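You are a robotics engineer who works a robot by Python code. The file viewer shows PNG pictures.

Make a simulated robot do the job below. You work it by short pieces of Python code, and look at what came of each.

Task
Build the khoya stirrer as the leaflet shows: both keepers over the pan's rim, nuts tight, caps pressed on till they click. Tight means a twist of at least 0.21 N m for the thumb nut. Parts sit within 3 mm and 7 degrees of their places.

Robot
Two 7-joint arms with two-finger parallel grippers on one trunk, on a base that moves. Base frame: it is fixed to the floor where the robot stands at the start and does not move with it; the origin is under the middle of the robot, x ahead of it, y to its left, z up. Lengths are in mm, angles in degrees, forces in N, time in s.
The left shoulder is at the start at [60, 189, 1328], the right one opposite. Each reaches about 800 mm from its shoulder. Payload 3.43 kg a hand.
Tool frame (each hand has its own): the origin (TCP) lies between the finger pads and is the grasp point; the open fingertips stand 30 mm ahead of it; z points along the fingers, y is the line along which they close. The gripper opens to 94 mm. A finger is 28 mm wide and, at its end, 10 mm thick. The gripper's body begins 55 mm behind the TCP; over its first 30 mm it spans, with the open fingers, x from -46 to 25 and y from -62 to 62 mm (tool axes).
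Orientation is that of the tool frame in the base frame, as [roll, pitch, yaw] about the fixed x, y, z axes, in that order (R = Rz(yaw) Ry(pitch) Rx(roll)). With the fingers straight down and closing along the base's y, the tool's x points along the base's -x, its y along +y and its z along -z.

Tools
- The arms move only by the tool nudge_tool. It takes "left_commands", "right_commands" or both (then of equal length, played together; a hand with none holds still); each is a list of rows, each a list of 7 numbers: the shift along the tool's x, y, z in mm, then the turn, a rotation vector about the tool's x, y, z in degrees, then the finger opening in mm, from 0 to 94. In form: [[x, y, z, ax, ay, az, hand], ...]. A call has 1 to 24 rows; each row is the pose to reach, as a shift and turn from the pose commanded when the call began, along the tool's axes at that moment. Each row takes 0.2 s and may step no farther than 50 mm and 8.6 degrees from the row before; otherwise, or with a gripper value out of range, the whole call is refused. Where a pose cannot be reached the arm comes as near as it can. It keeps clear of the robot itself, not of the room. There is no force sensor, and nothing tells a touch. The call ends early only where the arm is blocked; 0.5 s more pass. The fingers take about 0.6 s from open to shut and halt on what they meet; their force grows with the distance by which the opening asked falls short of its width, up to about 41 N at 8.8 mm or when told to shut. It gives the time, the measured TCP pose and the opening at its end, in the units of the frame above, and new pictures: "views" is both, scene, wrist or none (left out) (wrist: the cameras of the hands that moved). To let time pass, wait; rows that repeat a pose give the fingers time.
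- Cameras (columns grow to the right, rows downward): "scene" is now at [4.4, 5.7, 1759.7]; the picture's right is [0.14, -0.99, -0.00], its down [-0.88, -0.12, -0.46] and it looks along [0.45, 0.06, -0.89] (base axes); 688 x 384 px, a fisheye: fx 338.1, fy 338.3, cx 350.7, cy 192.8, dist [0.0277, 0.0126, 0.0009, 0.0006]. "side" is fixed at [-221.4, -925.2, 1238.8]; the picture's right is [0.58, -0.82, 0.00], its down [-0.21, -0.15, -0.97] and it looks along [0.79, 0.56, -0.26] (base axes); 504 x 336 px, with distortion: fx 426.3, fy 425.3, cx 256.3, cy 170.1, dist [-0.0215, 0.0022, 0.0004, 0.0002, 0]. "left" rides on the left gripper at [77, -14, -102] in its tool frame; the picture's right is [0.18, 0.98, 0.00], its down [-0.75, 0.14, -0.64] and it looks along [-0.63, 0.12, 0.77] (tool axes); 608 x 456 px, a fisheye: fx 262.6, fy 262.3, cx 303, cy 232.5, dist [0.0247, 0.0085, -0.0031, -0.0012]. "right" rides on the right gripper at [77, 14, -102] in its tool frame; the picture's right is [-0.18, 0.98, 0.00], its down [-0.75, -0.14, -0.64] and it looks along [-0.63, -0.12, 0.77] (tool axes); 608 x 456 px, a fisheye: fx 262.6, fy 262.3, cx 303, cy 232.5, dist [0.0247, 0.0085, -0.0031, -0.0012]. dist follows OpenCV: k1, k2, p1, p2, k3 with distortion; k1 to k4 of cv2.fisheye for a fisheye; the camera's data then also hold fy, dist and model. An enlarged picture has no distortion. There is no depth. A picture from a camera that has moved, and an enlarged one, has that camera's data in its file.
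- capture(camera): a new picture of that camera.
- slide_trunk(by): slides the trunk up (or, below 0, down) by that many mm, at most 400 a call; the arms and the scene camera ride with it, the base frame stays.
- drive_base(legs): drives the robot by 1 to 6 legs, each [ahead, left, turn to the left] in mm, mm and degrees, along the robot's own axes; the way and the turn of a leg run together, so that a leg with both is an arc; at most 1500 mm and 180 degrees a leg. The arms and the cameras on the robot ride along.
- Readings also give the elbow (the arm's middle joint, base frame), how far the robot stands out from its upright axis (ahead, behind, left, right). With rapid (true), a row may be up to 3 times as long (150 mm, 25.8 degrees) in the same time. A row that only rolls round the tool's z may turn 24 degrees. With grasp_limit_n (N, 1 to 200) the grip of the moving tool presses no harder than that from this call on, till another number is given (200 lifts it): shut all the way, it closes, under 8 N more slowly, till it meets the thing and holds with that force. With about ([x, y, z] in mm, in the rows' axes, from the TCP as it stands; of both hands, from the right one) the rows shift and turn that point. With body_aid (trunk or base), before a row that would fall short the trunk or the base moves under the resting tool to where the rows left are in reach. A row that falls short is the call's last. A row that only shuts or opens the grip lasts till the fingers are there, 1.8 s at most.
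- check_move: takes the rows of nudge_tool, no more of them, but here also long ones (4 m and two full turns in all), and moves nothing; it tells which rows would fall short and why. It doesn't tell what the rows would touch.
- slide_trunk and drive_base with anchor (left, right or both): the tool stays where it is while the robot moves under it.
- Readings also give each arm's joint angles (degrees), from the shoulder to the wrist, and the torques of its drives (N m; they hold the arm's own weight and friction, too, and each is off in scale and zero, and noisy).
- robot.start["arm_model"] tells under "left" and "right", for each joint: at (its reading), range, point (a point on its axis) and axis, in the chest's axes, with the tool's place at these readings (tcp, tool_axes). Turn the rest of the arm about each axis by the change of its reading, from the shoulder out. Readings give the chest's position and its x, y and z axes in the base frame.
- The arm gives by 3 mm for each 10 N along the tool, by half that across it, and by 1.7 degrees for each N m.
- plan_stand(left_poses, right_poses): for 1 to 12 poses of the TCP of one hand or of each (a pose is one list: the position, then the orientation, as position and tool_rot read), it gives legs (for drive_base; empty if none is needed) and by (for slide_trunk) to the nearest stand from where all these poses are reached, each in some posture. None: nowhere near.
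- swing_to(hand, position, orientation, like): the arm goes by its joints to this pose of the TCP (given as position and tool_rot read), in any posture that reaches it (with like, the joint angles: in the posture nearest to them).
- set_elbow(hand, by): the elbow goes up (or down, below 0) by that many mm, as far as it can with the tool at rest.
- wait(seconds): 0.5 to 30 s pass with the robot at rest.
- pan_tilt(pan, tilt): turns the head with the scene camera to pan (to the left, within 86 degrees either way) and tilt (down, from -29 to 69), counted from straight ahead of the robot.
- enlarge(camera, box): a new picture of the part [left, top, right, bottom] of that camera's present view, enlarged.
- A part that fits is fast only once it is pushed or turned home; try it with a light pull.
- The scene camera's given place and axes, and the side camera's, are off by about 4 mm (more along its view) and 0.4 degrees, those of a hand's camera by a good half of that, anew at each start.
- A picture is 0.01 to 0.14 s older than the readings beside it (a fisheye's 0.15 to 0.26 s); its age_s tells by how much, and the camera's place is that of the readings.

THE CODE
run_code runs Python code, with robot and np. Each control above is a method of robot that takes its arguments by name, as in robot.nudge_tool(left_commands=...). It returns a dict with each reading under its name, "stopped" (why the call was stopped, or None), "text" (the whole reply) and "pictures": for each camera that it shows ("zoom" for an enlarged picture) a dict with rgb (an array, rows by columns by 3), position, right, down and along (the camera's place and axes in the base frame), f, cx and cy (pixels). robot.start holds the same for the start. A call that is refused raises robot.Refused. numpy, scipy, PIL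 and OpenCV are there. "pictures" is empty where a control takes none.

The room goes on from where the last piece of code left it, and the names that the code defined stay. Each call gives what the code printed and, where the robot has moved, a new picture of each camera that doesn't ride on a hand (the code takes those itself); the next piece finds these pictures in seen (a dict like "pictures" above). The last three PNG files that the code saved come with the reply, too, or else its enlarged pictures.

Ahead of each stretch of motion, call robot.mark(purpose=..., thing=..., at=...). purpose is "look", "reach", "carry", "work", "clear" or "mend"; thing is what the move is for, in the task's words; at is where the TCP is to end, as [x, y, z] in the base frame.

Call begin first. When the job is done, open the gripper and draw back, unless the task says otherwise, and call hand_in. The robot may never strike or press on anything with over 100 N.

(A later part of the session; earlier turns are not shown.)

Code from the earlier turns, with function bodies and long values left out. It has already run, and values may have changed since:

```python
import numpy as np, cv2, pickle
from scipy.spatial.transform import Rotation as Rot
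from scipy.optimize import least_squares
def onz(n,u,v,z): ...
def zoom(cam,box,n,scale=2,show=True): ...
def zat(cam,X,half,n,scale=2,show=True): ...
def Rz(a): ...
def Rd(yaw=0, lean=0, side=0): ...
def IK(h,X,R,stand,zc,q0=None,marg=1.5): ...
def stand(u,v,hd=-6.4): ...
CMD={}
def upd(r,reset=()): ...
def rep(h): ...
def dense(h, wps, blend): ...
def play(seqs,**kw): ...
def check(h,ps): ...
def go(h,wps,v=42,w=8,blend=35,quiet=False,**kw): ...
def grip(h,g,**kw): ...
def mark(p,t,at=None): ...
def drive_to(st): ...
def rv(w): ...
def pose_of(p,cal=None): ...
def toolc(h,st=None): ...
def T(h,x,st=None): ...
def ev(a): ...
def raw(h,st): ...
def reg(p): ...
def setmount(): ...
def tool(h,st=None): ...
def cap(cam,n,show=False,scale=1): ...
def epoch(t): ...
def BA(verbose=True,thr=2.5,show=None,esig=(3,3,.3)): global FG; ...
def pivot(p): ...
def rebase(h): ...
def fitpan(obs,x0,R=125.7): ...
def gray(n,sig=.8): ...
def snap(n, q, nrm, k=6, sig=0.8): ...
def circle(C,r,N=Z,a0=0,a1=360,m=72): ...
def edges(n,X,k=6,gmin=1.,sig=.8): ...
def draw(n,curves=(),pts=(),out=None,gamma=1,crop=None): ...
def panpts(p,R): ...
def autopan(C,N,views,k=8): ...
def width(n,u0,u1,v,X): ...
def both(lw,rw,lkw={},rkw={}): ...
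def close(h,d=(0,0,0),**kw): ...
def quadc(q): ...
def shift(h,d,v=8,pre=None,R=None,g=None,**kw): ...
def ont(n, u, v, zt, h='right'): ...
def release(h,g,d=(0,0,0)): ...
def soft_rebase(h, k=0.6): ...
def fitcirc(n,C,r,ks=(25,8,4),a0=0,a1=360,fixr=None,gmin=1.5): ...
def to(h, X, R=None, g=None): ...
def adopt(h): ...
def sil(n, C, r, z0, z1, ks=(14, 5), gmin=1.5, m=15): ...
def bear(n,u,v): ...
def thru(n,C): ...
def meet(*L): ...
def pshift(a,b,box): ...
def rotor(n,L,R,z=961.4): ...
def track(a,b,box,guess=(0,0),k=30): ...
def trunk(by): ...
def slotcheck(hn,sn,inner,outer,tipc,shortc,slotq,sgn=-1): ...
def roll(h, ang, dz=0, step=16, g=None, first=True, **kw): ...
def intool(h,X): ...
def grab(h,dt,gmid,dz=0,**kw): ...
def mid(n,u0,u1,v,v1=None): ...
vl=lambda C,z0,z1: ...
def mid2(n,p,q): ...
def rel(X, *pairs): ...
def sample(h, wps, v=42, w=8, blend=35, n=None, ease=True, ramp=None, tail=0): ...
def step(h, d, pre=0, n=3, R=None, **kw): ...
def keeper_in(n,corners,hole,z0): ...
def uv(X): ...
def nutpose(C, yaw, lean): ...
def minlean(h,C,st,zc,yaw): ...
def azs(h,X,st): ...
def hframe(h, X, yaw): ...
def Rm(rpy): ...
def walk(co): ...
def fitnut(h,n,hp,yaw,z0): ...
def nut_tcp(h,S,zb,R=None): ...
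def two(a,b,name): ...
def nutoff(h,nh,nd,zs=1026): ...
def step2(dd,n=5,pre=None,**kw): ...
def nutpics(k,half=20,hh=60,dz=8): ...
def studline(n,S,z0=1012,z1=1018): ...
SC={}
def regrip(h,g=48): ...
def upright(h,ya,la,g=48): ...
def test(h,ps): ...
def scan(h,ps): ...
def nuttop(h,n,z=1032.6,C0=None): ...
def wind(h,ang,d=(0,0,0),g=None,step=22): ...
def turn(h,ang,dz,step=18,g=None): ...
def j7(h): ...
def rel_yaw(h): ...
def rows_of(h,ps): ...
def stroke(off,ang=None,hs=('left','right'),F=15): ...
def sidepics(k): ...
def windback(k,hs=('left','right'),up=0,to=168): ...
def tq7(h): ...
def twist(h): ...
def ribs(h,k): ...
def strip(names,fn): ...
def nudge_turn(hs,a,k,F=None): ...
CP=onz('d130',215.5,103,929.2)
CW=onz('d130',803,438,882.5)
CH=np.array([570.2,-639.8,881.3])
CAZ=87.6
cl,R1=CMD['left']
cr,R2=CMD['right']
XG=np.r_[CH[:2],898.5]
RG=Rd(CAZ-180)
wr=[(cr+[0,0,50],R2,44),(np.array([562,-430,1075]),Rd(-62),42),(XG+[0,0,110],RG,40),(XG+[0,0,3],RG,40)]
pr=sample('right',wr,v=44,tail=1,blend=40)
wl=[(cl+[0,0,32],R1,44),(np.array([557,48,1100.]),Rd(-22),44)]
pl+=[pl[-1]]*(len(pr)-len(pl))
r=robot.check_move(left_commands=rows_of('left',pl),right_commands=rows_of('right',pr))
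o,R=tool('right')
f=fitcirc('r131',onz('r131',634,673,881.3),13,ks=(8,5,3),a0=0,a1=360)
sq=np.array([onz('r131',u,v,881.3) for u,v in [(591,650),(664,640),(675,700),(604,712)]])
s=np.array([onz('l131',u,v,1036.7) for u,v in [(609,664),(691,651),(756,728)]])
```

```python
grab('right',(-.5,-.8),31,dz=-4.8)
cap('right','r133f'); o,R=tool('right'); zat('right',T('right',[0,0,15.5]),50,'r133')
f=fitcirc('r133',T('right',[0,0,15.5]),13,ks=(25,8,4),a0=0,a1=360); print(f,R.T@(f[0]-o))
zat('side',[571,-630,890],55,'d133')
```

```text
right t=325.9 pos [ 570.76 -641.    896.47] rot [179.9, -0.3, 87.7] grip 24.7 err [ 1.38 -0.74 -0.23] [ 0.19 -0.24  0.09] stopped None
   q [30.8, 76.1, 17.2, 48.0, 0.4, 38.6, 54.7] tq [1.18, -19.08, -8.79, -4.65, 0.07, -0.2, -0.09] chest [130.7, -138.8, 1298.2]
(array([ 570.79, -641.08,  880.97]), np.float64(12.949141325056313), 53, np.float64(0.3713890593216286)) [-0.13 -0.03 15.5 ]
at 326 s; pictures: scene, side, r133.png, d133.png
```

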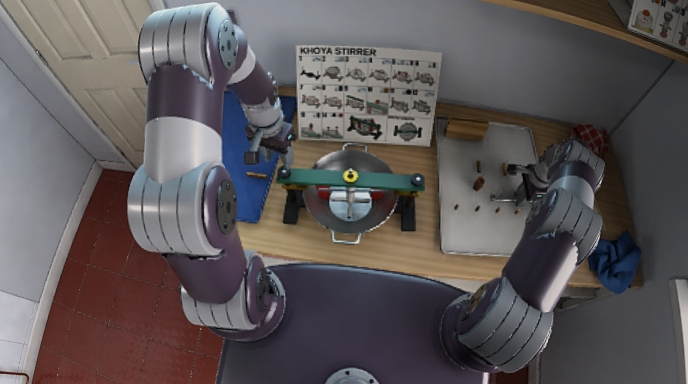

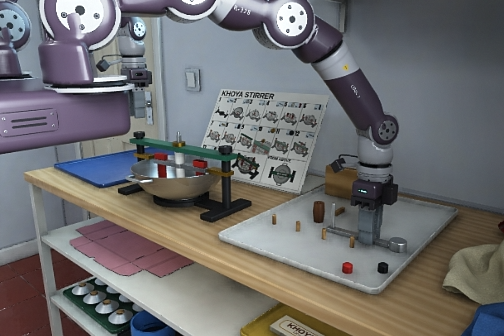

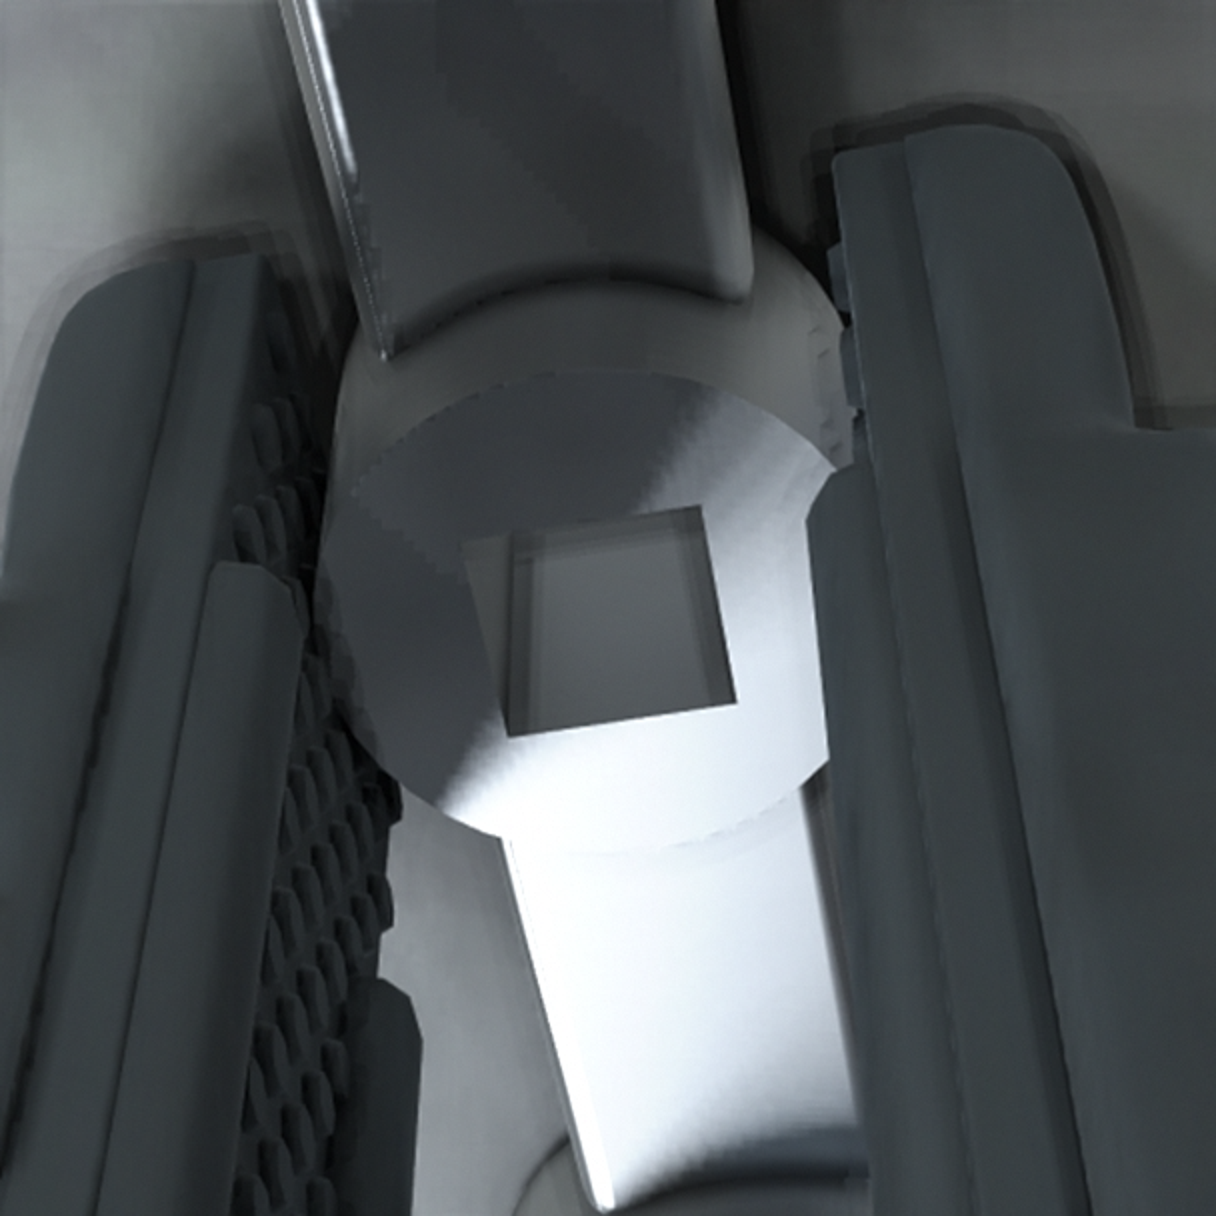

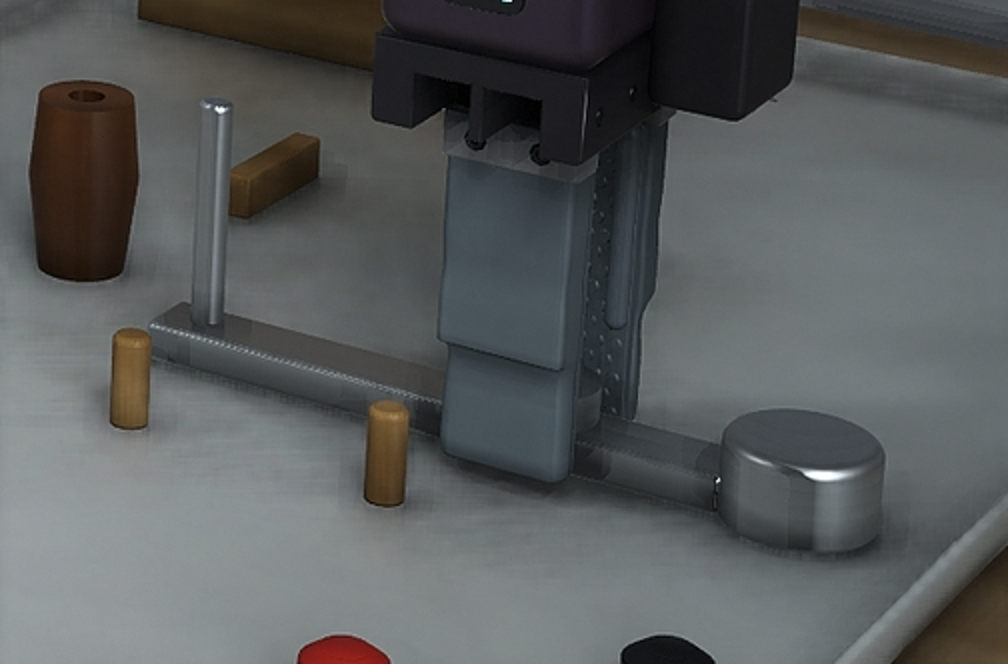

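```python
HUB=np.array([-.2,0,15.8]); HUBB=HUB+[0,0,17]
cap('right','r133g')
soft_rebase('right',.5)
c,R=CMD['right']; y0=np.degrees(np.arctan2(-R[1,0],-R[0,0])); print(y0,Rot.from_matrix(R@Rd(y0).T).as_rotvec(degrees=True))
SHF=np.array([551.6,-121.7,1045.2]); YF=88.1
Rf=Rz(YF-(87.7-180)-0)@R if False else Rz(180.4)@R
XH=np.r_[SHF[:2],1045.2+7]-Rf@HUBB
def RZt(a): return R@Rot.from_rotvec([0,0,-a],degrees=True).as_matrix()
wr=[(c+[0,0,75],R,0),(np.array([562,-520,1085.]),RZt(62),0),(np.array([556,-330,1112.]),RZt(130),0),(XH+[0,0,28],RZt(180.4),0),(XH,RZt(180.4),0)]
pr=sample('right',wr,v=38,w=11,tail=1,blend=30); print(len(pr)); print(np.round([np.r_[p[0],np.degrees(np.arctan2(-p[1][1,0],-p[1][0,0]))] for p in pr]))
r=check('right',pr); print(r['text'])
if 'every row' in r['text']:
    mark('carry','crank',XH)
    try: play({'right':pr})
    except robot.Refused as e:
        print('refused',e); pr=sample('right',wr,v=38,w=8,tail=1,blend=30); play({'right':pr})
    rep('right')
    cap('right','r134f'); zat('right',SHF,75,'r134'); zat('left',[551,-122,1045],40,'l134'); zat('side',[551,-135,1055],48,'d134')
```

```text
-92.3557903849899 [ 0.09 -0.12 -0.  ]
25
[[ 570. -641.  906.  -92.]
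 [ 570. -641.  930.  -92.]
 [ 570. -636.  967.  -92.]
 [ 569. -621.  990.  -82.]
 [ 567. -600. 1010.  -71.]
 [ 566. -579. 1030.  -61.]
 [ 565. -558. 1050.  -50.]
 [ 563. -537. 1069.  -39.]
 [ 562. -513. 1083.  -28.]
 [ 561. -484. 1090.  -17.]
 [ 560. -454. 1094.   -7.]
 [ 559. -423. 1099.    4.]
 [ 558. -393. 1103.   15.]
 [ 557. -363. 1107.   26.]
 [ 556. -333. 1111.   37.]
 [ 555. -296. 1112.   46.]
 [ 555. -259. 1112.   55.]
 [ 554. -221. 1113.   64.]
 [ 553. -184. 1113.   73.]
 [ 552. -147. 1113.   82.]
 [ 552. -124. 1107.   88.]
 [ 552. -122. 1093.   88.]
 [ 552. -122. 1087.   88.]
 [ 552. -122. 1085.   88.]
 [ 552. -122. 1085.   88.]]
every row is in reach
refused row 4 steps farther than a row can; nothing moved
right t=333.2 pos [ 552.65 -119.89 1084.39] rot [-180.0, 0.2, -92.3] grip 24.7 err [ 0.99  1.96 -0.61] [-0.03  0.1  -0.18] stopped None
   q [-35.3, 33.7, 26.2, 81.4, 0.2, 38.4, -59.3] tq [1.26, -16.34, -8.96, -4.5, -0.05, -0.13, -0.08] chest [129.8, -136.5, 1298.4]
at 333 s; pictures: scene, side, r134.png, l134.png, d134.png
```

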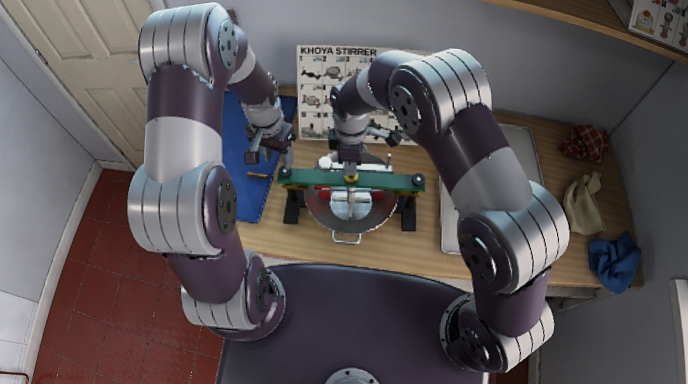

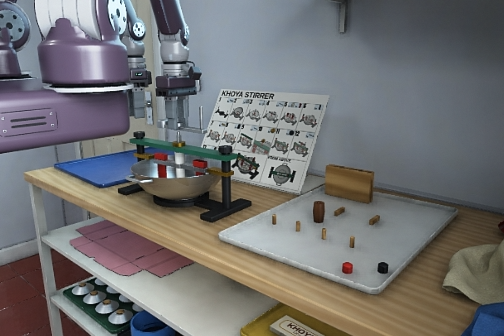

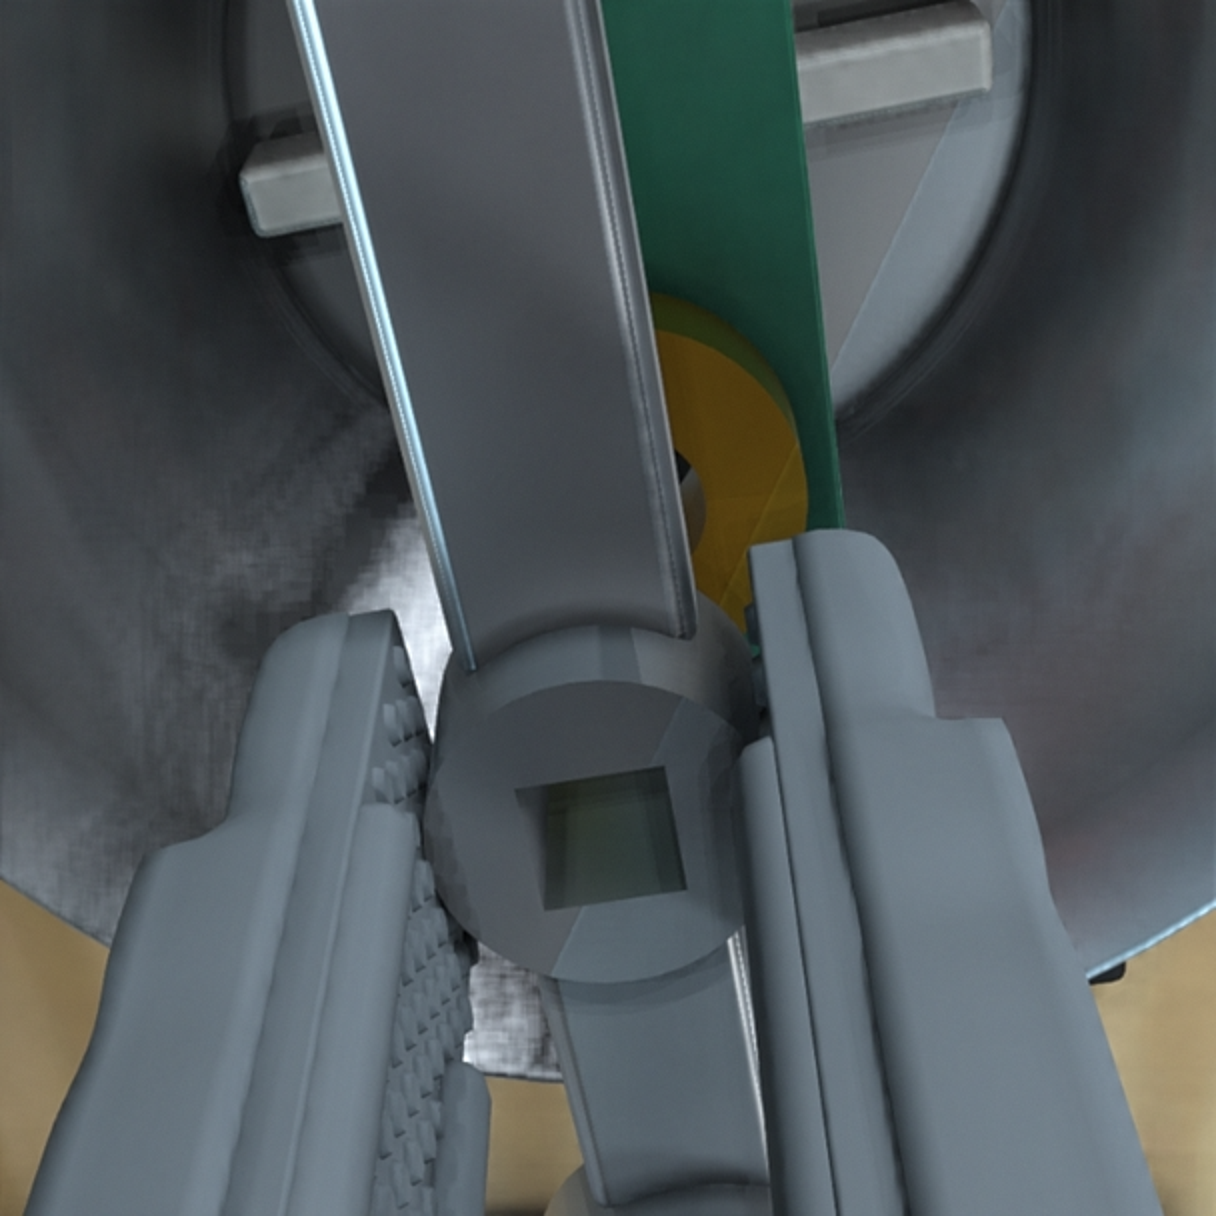

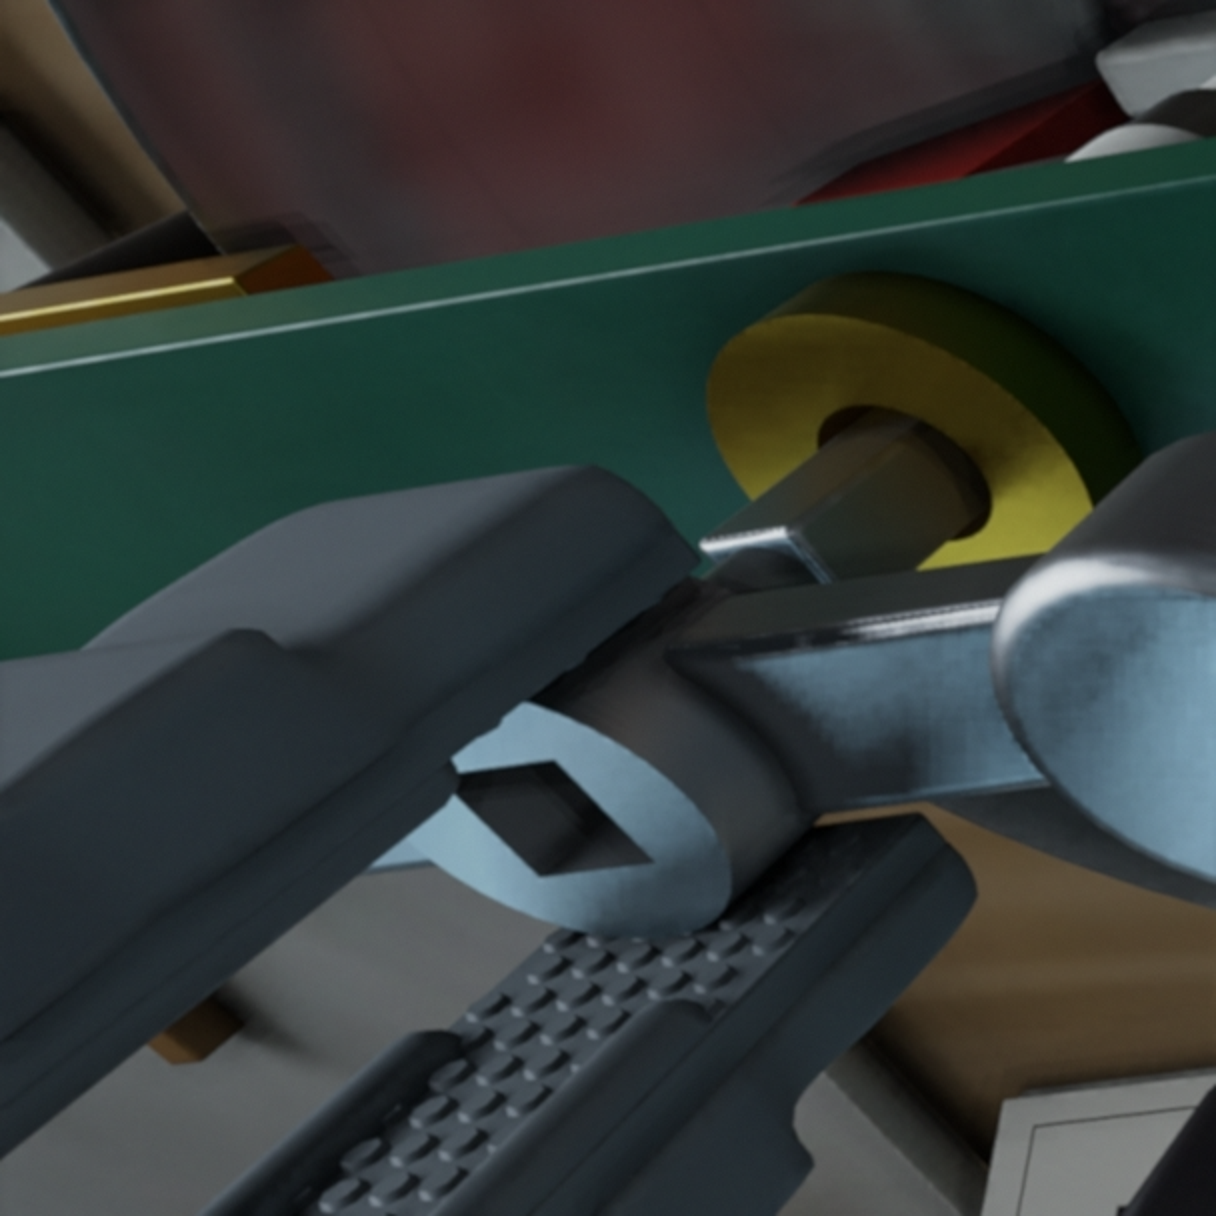

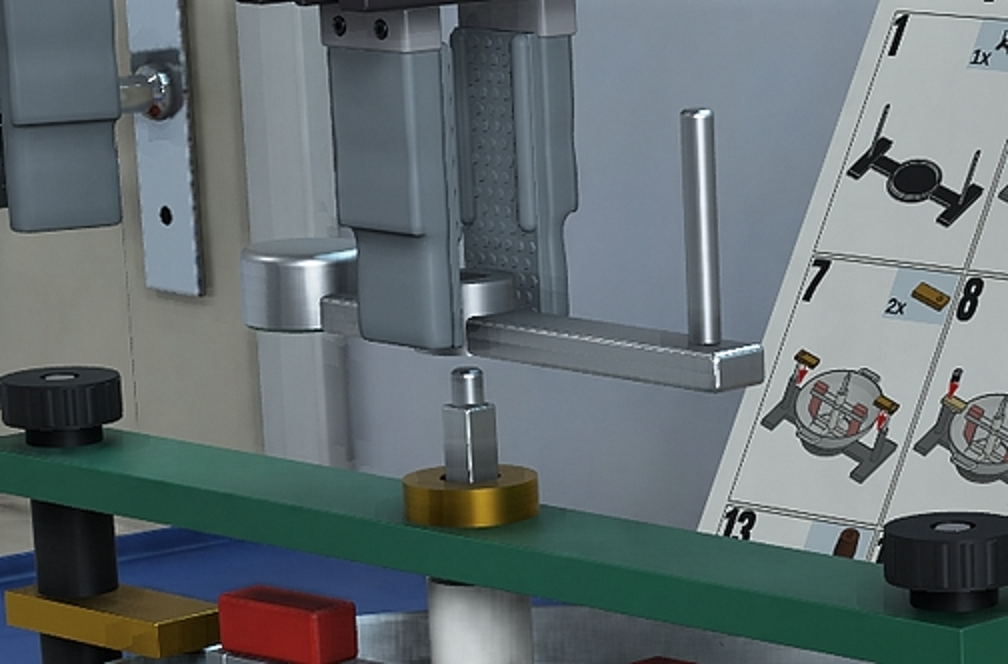

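```python
zat('side',[551,-122,1050],20,'d135')
o,R=tool('right')
for nm,n,(a,b) in (('pin','d134',((697,113),(704,343))),('shaft','d134',((465,372),(471,480)))):
    l1,l2=bear(n,*a),bear(n,*b); X=np.array([548,-207]) if nm=='pin' else SHF[:2]
    print(nm,'lean mm',(l1[0]-X)@l1[1]-(l2[0]-X)@l2[1])
hz=T('right',HUB)[2]
sq=np.array([ont('r134',u,v,15.8,'right') for u,v in [(515,788),(665,766),(687,890),(546,911)]]); print(sq.mean(0),[np.round(np.degrees(np.arctan2(*(sq[i]-sq[i-1])[1::-1])),1) for i in range(4)],[np.round(np.linalg.norm(sq[i]-sq[i-1]),2) for i in range(4)])
for a,b,z in (((290,0),(468,660),T('right',HUBB)[2]+7.5),((597,0),(693,620),T('right',HUBB)[2]+7.5),((793,0),(833,520),1008.3)):
    d=onz('r134',*b,z)-onz('r134',*a,z); print(np.degrees(np.arctan2(d[1],d[0])))
c1,c2=onz('l134',700,545,1036.7),onz('l134',789,528,1036.7); Sl=(c1+c2)/2+4.57*ev(-1.7); print('shaft in left',Sl,np.degrees(np.arctan2(*(c2-c1)[1::-1])),np.linalg.norm(c2-c1))
hq=[onz('l134',u,v,hz) for u,v in [(553,762),(654,861),(543,875)]]; print('hub in left',(hq[0]+hq[2])/2,[np.degrees(np.arctan2(*(hq[i+1]-hq[i])[1::-1])) for i in range(2)],np.linalg.norm(hq[1]-hq[0]),np.linalg.norm(hq[2]-hq[1]))
fb=fitcirc('r134',np.r_[551,-122,1019.],16.9,ks=(25,8,4),a0=180,a1=250,fixr=16.95); print('bush in right',fb,T('right',HUB))
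```

```text
pin lean mm -0.5426993301095462
shaft lean mm 0.014377999529751662
[-0.26 -0.04 15.8 ] [np.float64(-0.0), np.float64(91.0), np.float64(-179.4), np.float64(-89.7)] [np.float64(10.88), np.float64(10.74), np.float64(10.76), np.float64(10.61)]
88.48052531683597
87.07758690600666
85.88754542276025
shaft in left [ 550.62 -121.07 1036.7 ] 89.79019480339534 9.206135866553103
hub in left [ 553.18 -120.42 1068.59] [np.float64(-0.8305597692114067), np.float64(-92.80075757581716)] 10.426062201159748 10.178725822788206
bush in right (array([ 550.38, -121.68, 1019.  ]), np.float64(16.949924746737345), 67, np.float64(0.16473725451975696)) [ 552.67 -119.67 1068.59]
at 333 s; pictures: d135.png
```

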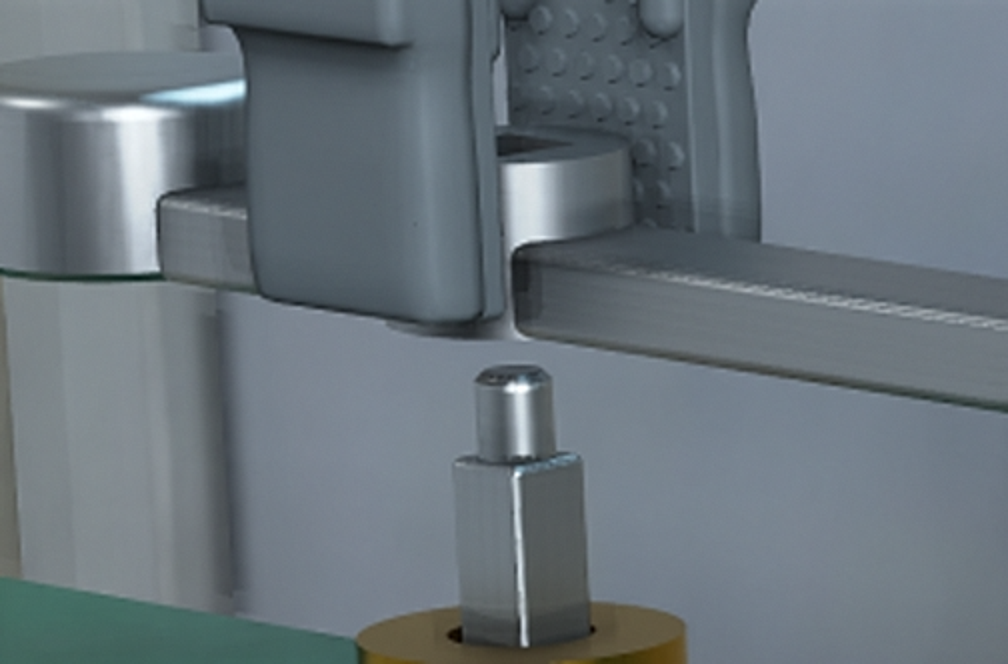

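```python
c,R=CMD['right']; R2=R@Rot.from_rotvec([0,0,-.6],degrees=True).as_matrix()
step('right',[-1.85,-1.8,-11.5],n=4,R=R2)
cap('right','r136f'); zat('right',SHF,75,'r136'); zat('left',[551,-122,1040],40,'l136'); zat('side',[551,-122,1043],20,'d136')
```

```text
right t=334.5 pos [ 550.84 -124.24 1073.17] rot [179.9, 0.2, -91.4] grip 24.7 err [ 1.03 -0.59 -0.33] [-0.02  0.2   0.09] stopped None
   q [-35.2, 34.5, 27.0, 81.5, 0.2, 36.8, -60.3] tq [1.06, -16.05, -8.59, -3.95, -0.18, 0.0, -0.04] chest [129.7, -136.4, 1298.4]
at 335 s; pictures: scene, side, r136.png, l136.png, d136.png
```

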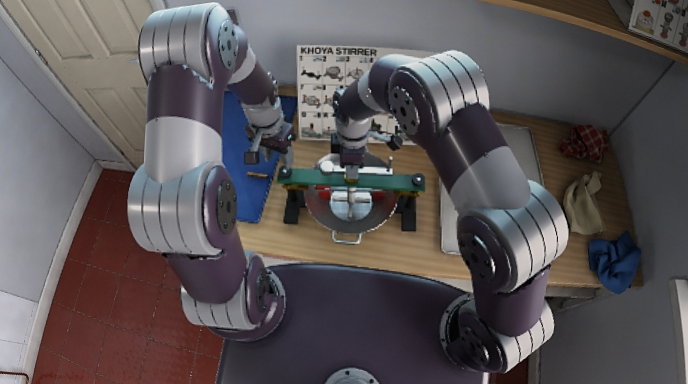

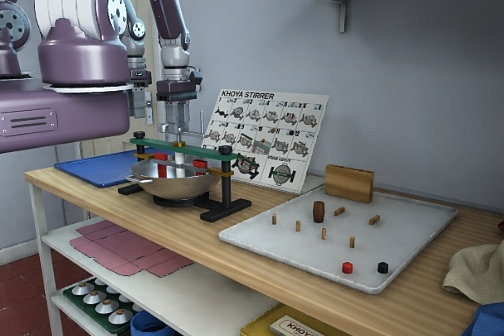

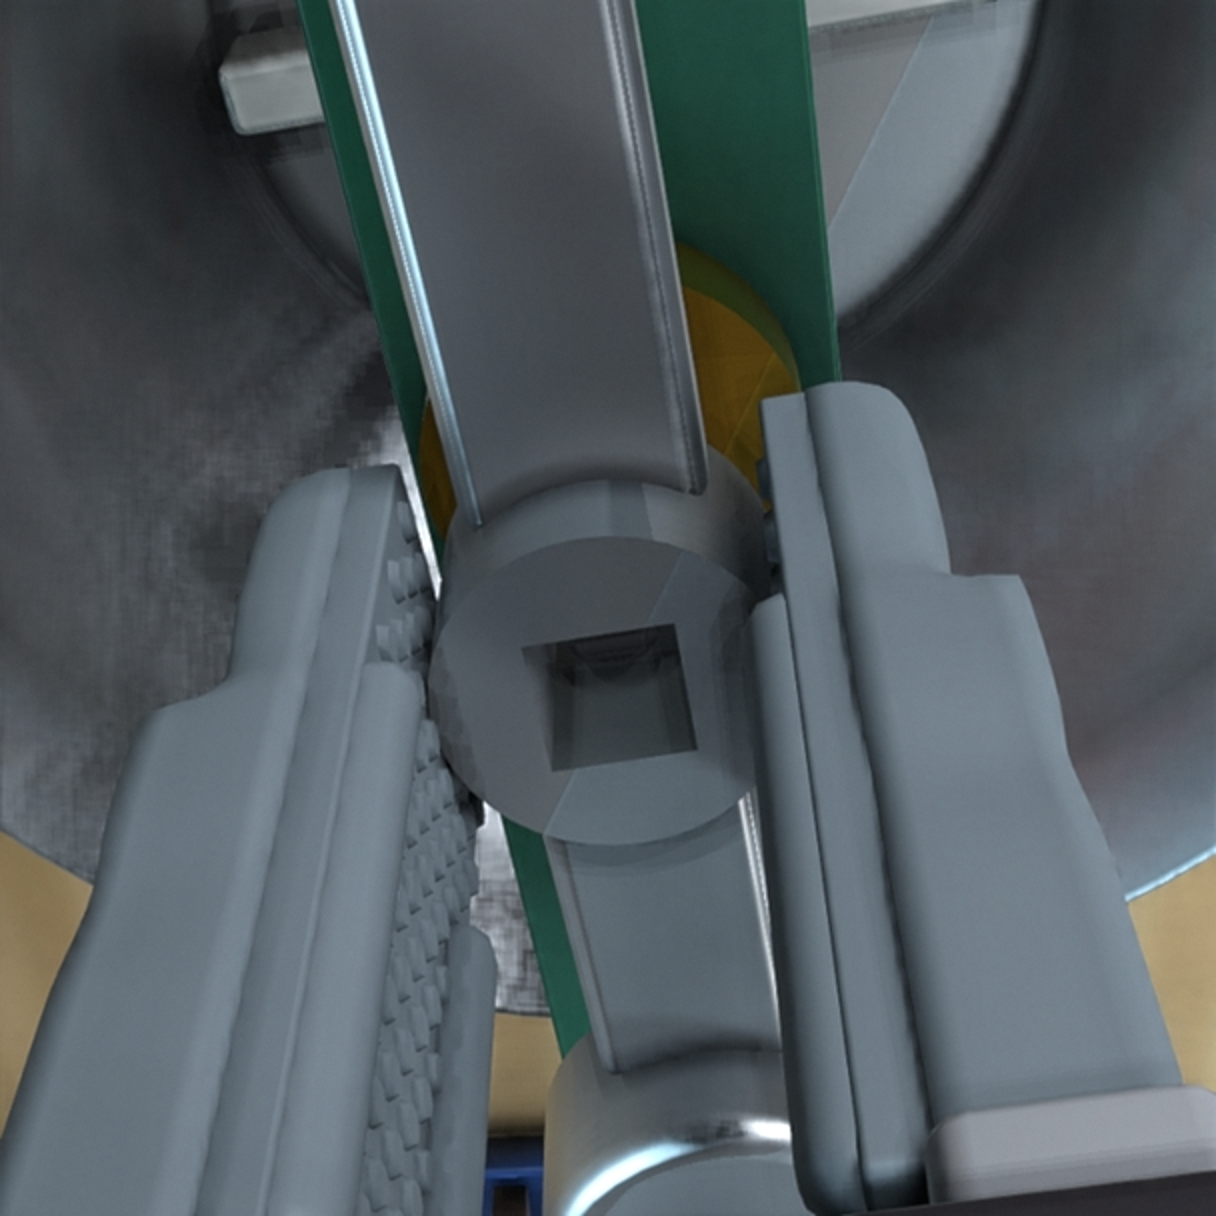

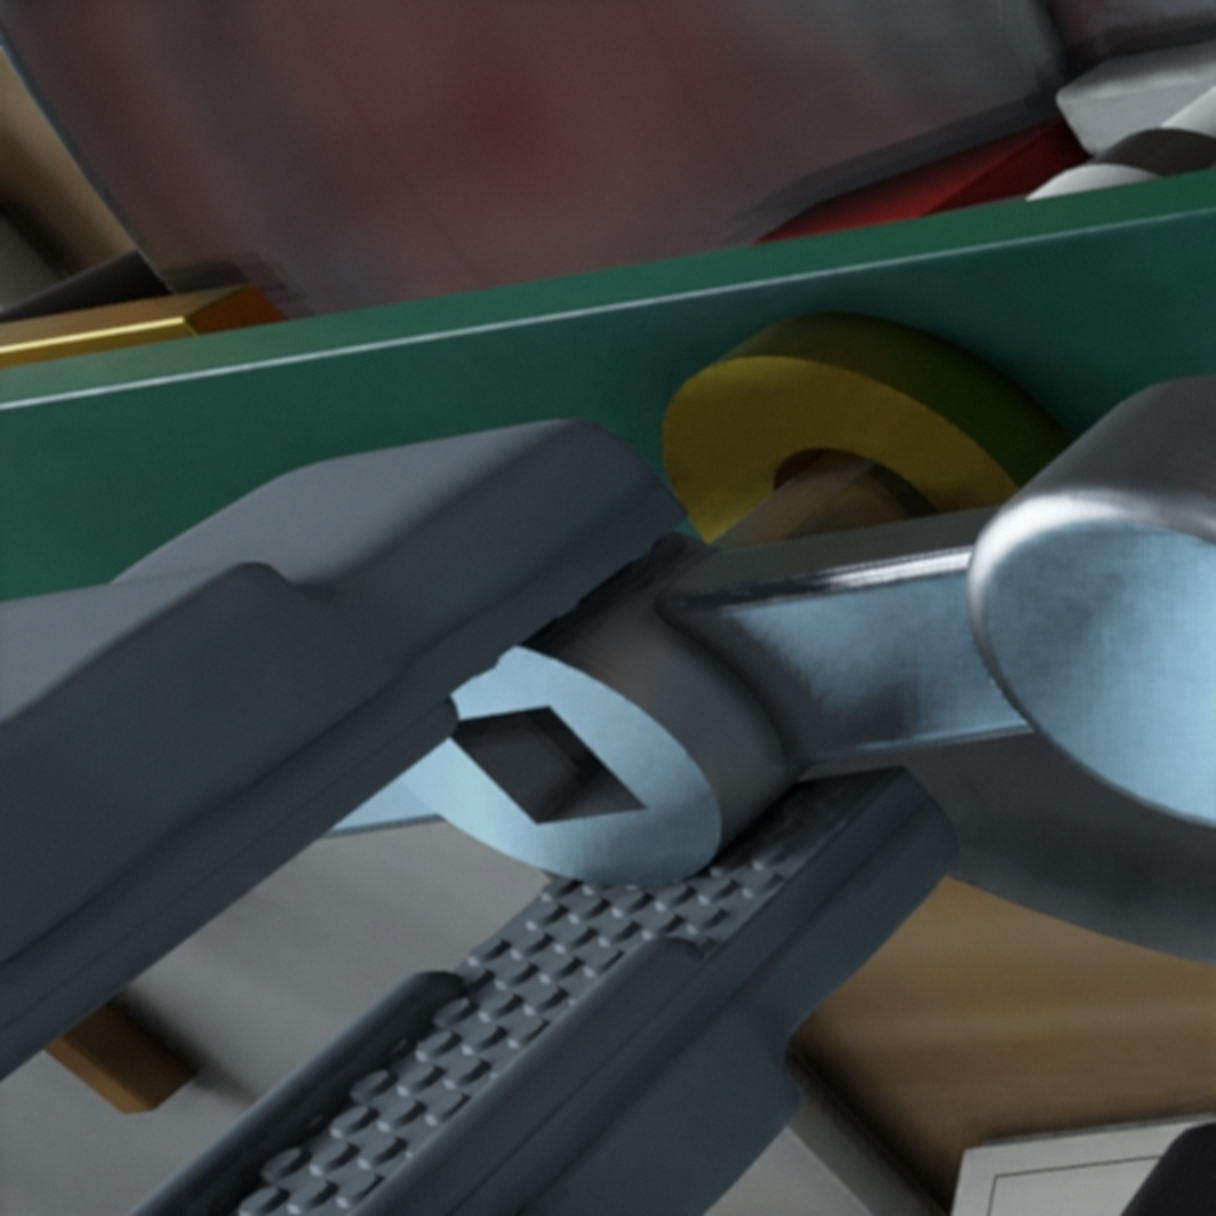

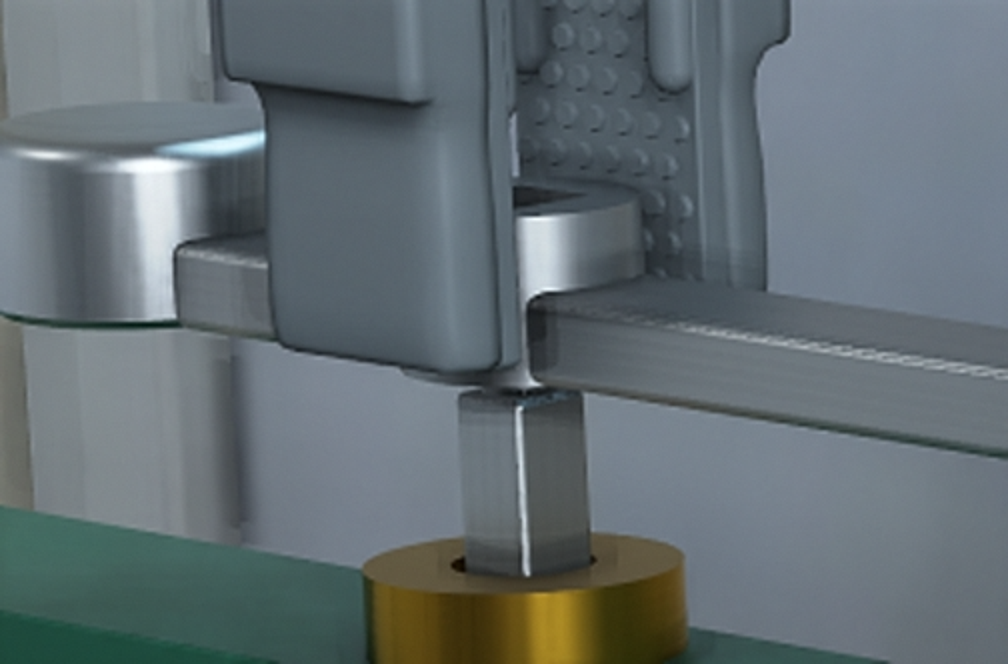

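```python
b131=fitcirc('l131',[551,-122,1019.],16.9,ks=(25,8,4),a0=100,a1=240,fixr=16.95)[0]; S131=np.array([551.5,-121.65,1036.7]); print(b131,S131-b131)
b136=fitcirc('l136',[551,-122,1019.],16.9,ks=(25,8,4),a0=120,a1=240,fixr=16.95)[0]; print(b136)
S136=np.r_[(b136+S131-b131)[:2],1036.7]
dS=rel(SHF,(bear('d136',524.2,368),bear('d136',520,400)),(bear('l136',543.5,765.5),thru('l136',S136)))
fb=fitcirc('r136',np.r_[550.5,-123.5,1019.],16.9,ks=(25,8,4),a0=195,a1=235,fixr=16.95); print('bush in right',fb,T('right',HUB))
fb=fitcirc('r136',np.r_[550.5,-123.5,1019.],16.9,ks=(25,8,4),a0=-22,a1=0,fixr=16.95); print('bush in right',fb)
pts=np.array([onz('r136',u,v,1019) for u,v in [(685,286),(745,320),(790,372),(428,404),(420,450),(426,500)]])
s=least_squares(lambda x:np.linalg.norm(pts[:,:2]-x,axis=1)-16.95,[551,-123]); print(s.x,s.fun.round(2),'shaft-hub',s.x+(S131-b131)[:2]-T('right',HUB)[:2])
```

```text
[ 550.97 -120.81 1019.  ] [ 0.53 -0.84 17.7 ]
[ 550.17 -120.7  1019.  ]
offsets [0.62 0.87] -> shift [0.43 1.34] res [0. 0.]
bush in right (array([ 550.9 , -122.45, 1019.  ]), np.float64(16.94995132318485), 72, np.float64(0.24905793268852228)) [ 550.82 -124.02 1057.37]
bush in right (array([ 550.84, -128.47, 1019.  ]), np.float64(16.94996110558799), 67, np.float64(0.37219970583841555))
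[ 550.66 -122.28] [ 0.06 -0.05 -0.05  0.01 -0.02 -0.05] shaft-hub [0.36 0.9 ]
at 335 s; pictures: none, as the robot has not moved
```

```python
step('right',[.33,1.0,-7],n=4)
zat('right',SHF,75,'r137'); zat('side',[551,-122,1036],20,'d137')
```

```text
right t=335.6 pos [ 551.61 -120.21 1066.37] rot [179.9, 0.1, -91.4] grip 24.7 err [ 1.47  2.43 -0.13] [-0.01  0.23  0.13] stopped None
   q [-35.4, 35.6, 27.2, 80.9, 0.2, 36.3, -60.0] tq [1.11, -16.71, -8.81, -3.85, 0.01, -0.14, -0.06] chest [129.9, -136.5, 1298.4]
at 336 s; pictures: scene, side, r137.png, d137.png
```

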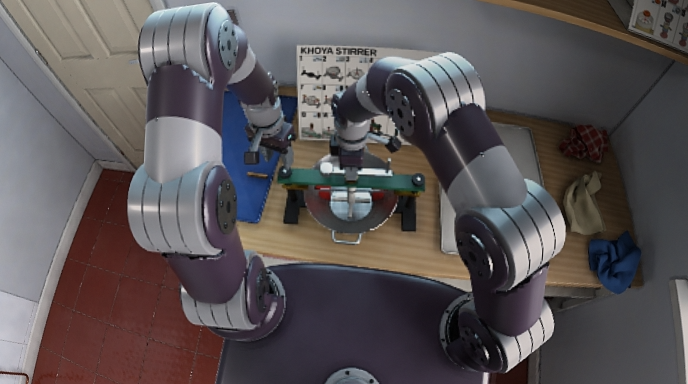

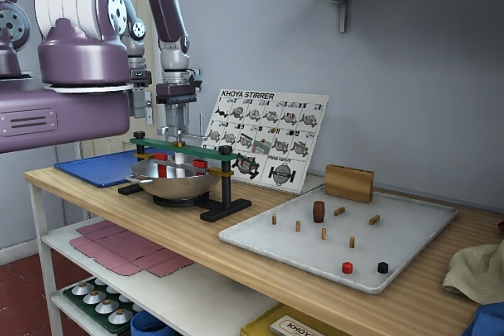

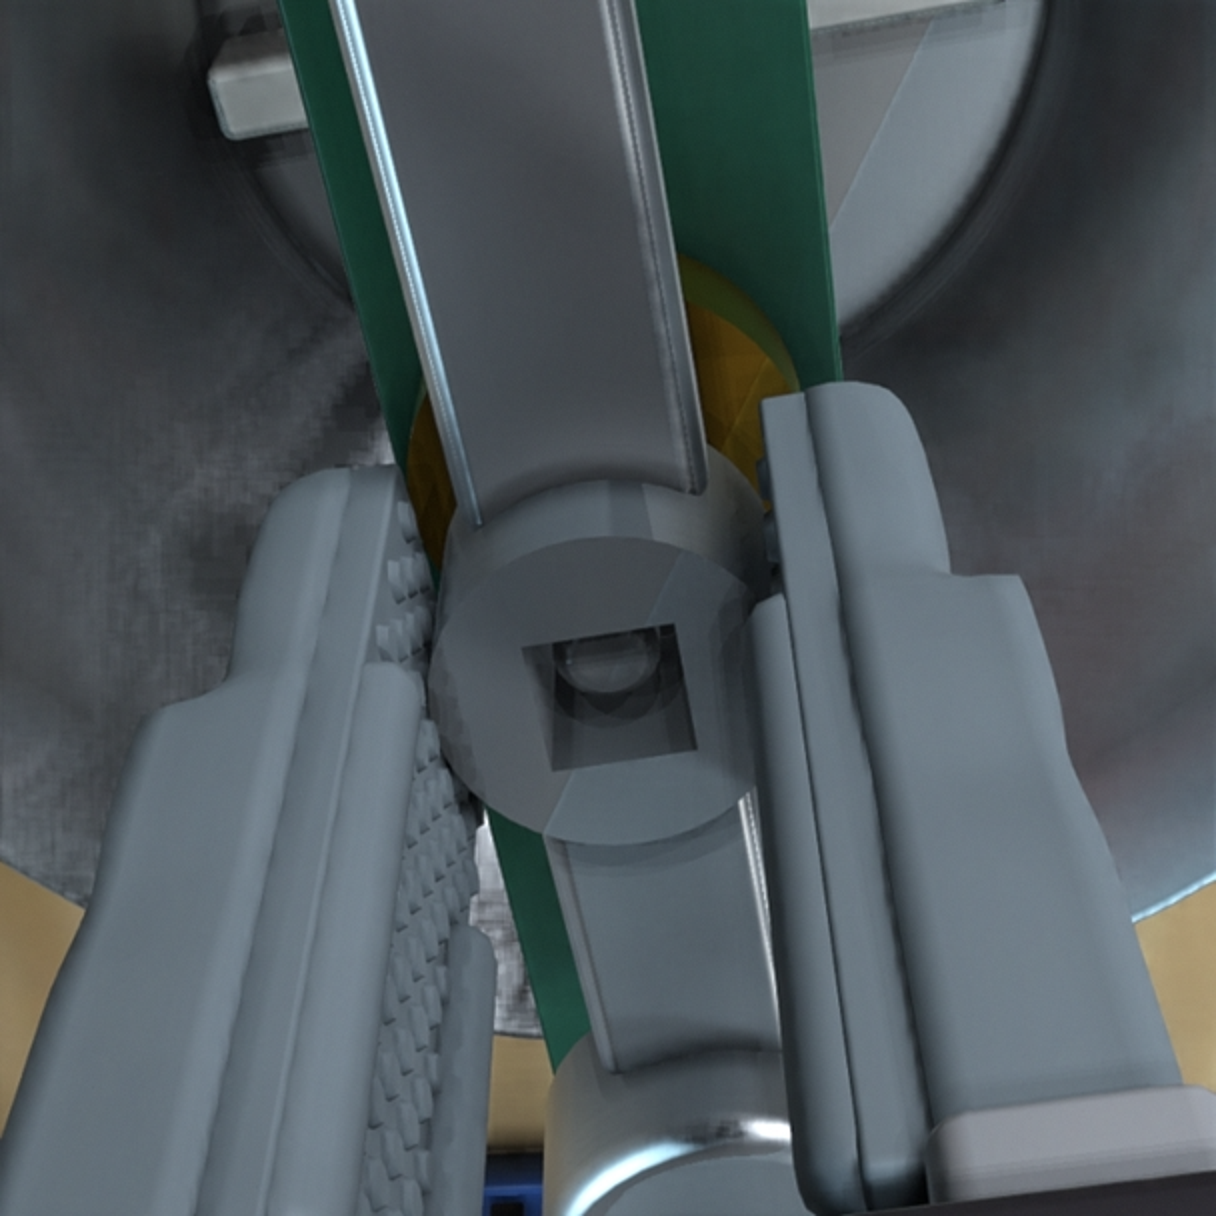

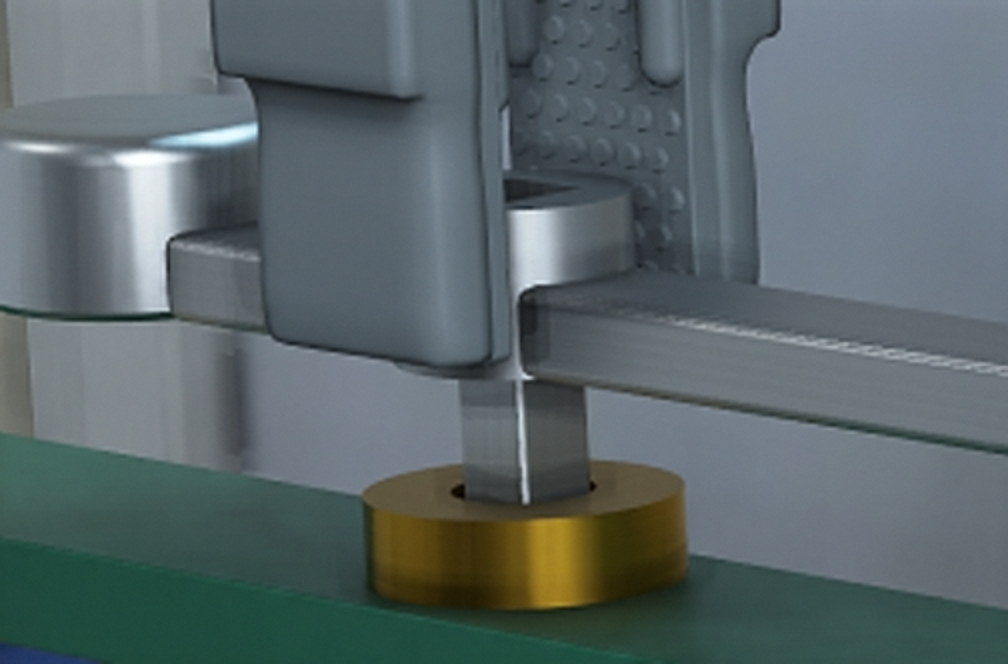

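```python
c,R=CMD['right']; R2=R@Rot.from_rotvec([0,0,.7],degrees=True).as_matrix()
ps=[(c+[0,0,-14.1*x],R if x<.5 else R2,0) for x in (.35,.8,.98,1)]
play({'right':ps}); rep('right')
zat('right',SHF,75,'r138'); zat('side',[551,-122,1030],20,'d138')
```

```text
right t=336.5 pos [ 551.35 -122.05 1051.26] rot [179.8, 0.0, -91.9] grip 24.7 err [ 1.21  0.6  -1.14] [-0.01  0.28  0.29] stopped None
   q [-35.3, 37.1, 27.8, 80.3, 0.1, 34.8, -59.6] tq [1.24, -16.16, -8.63, -3.83, -0.12, -0.13, 0.01] chest [129.8, -136.4, 1298.4]
at 337 s; pictures: scene, side, r138.png, d138.png
```

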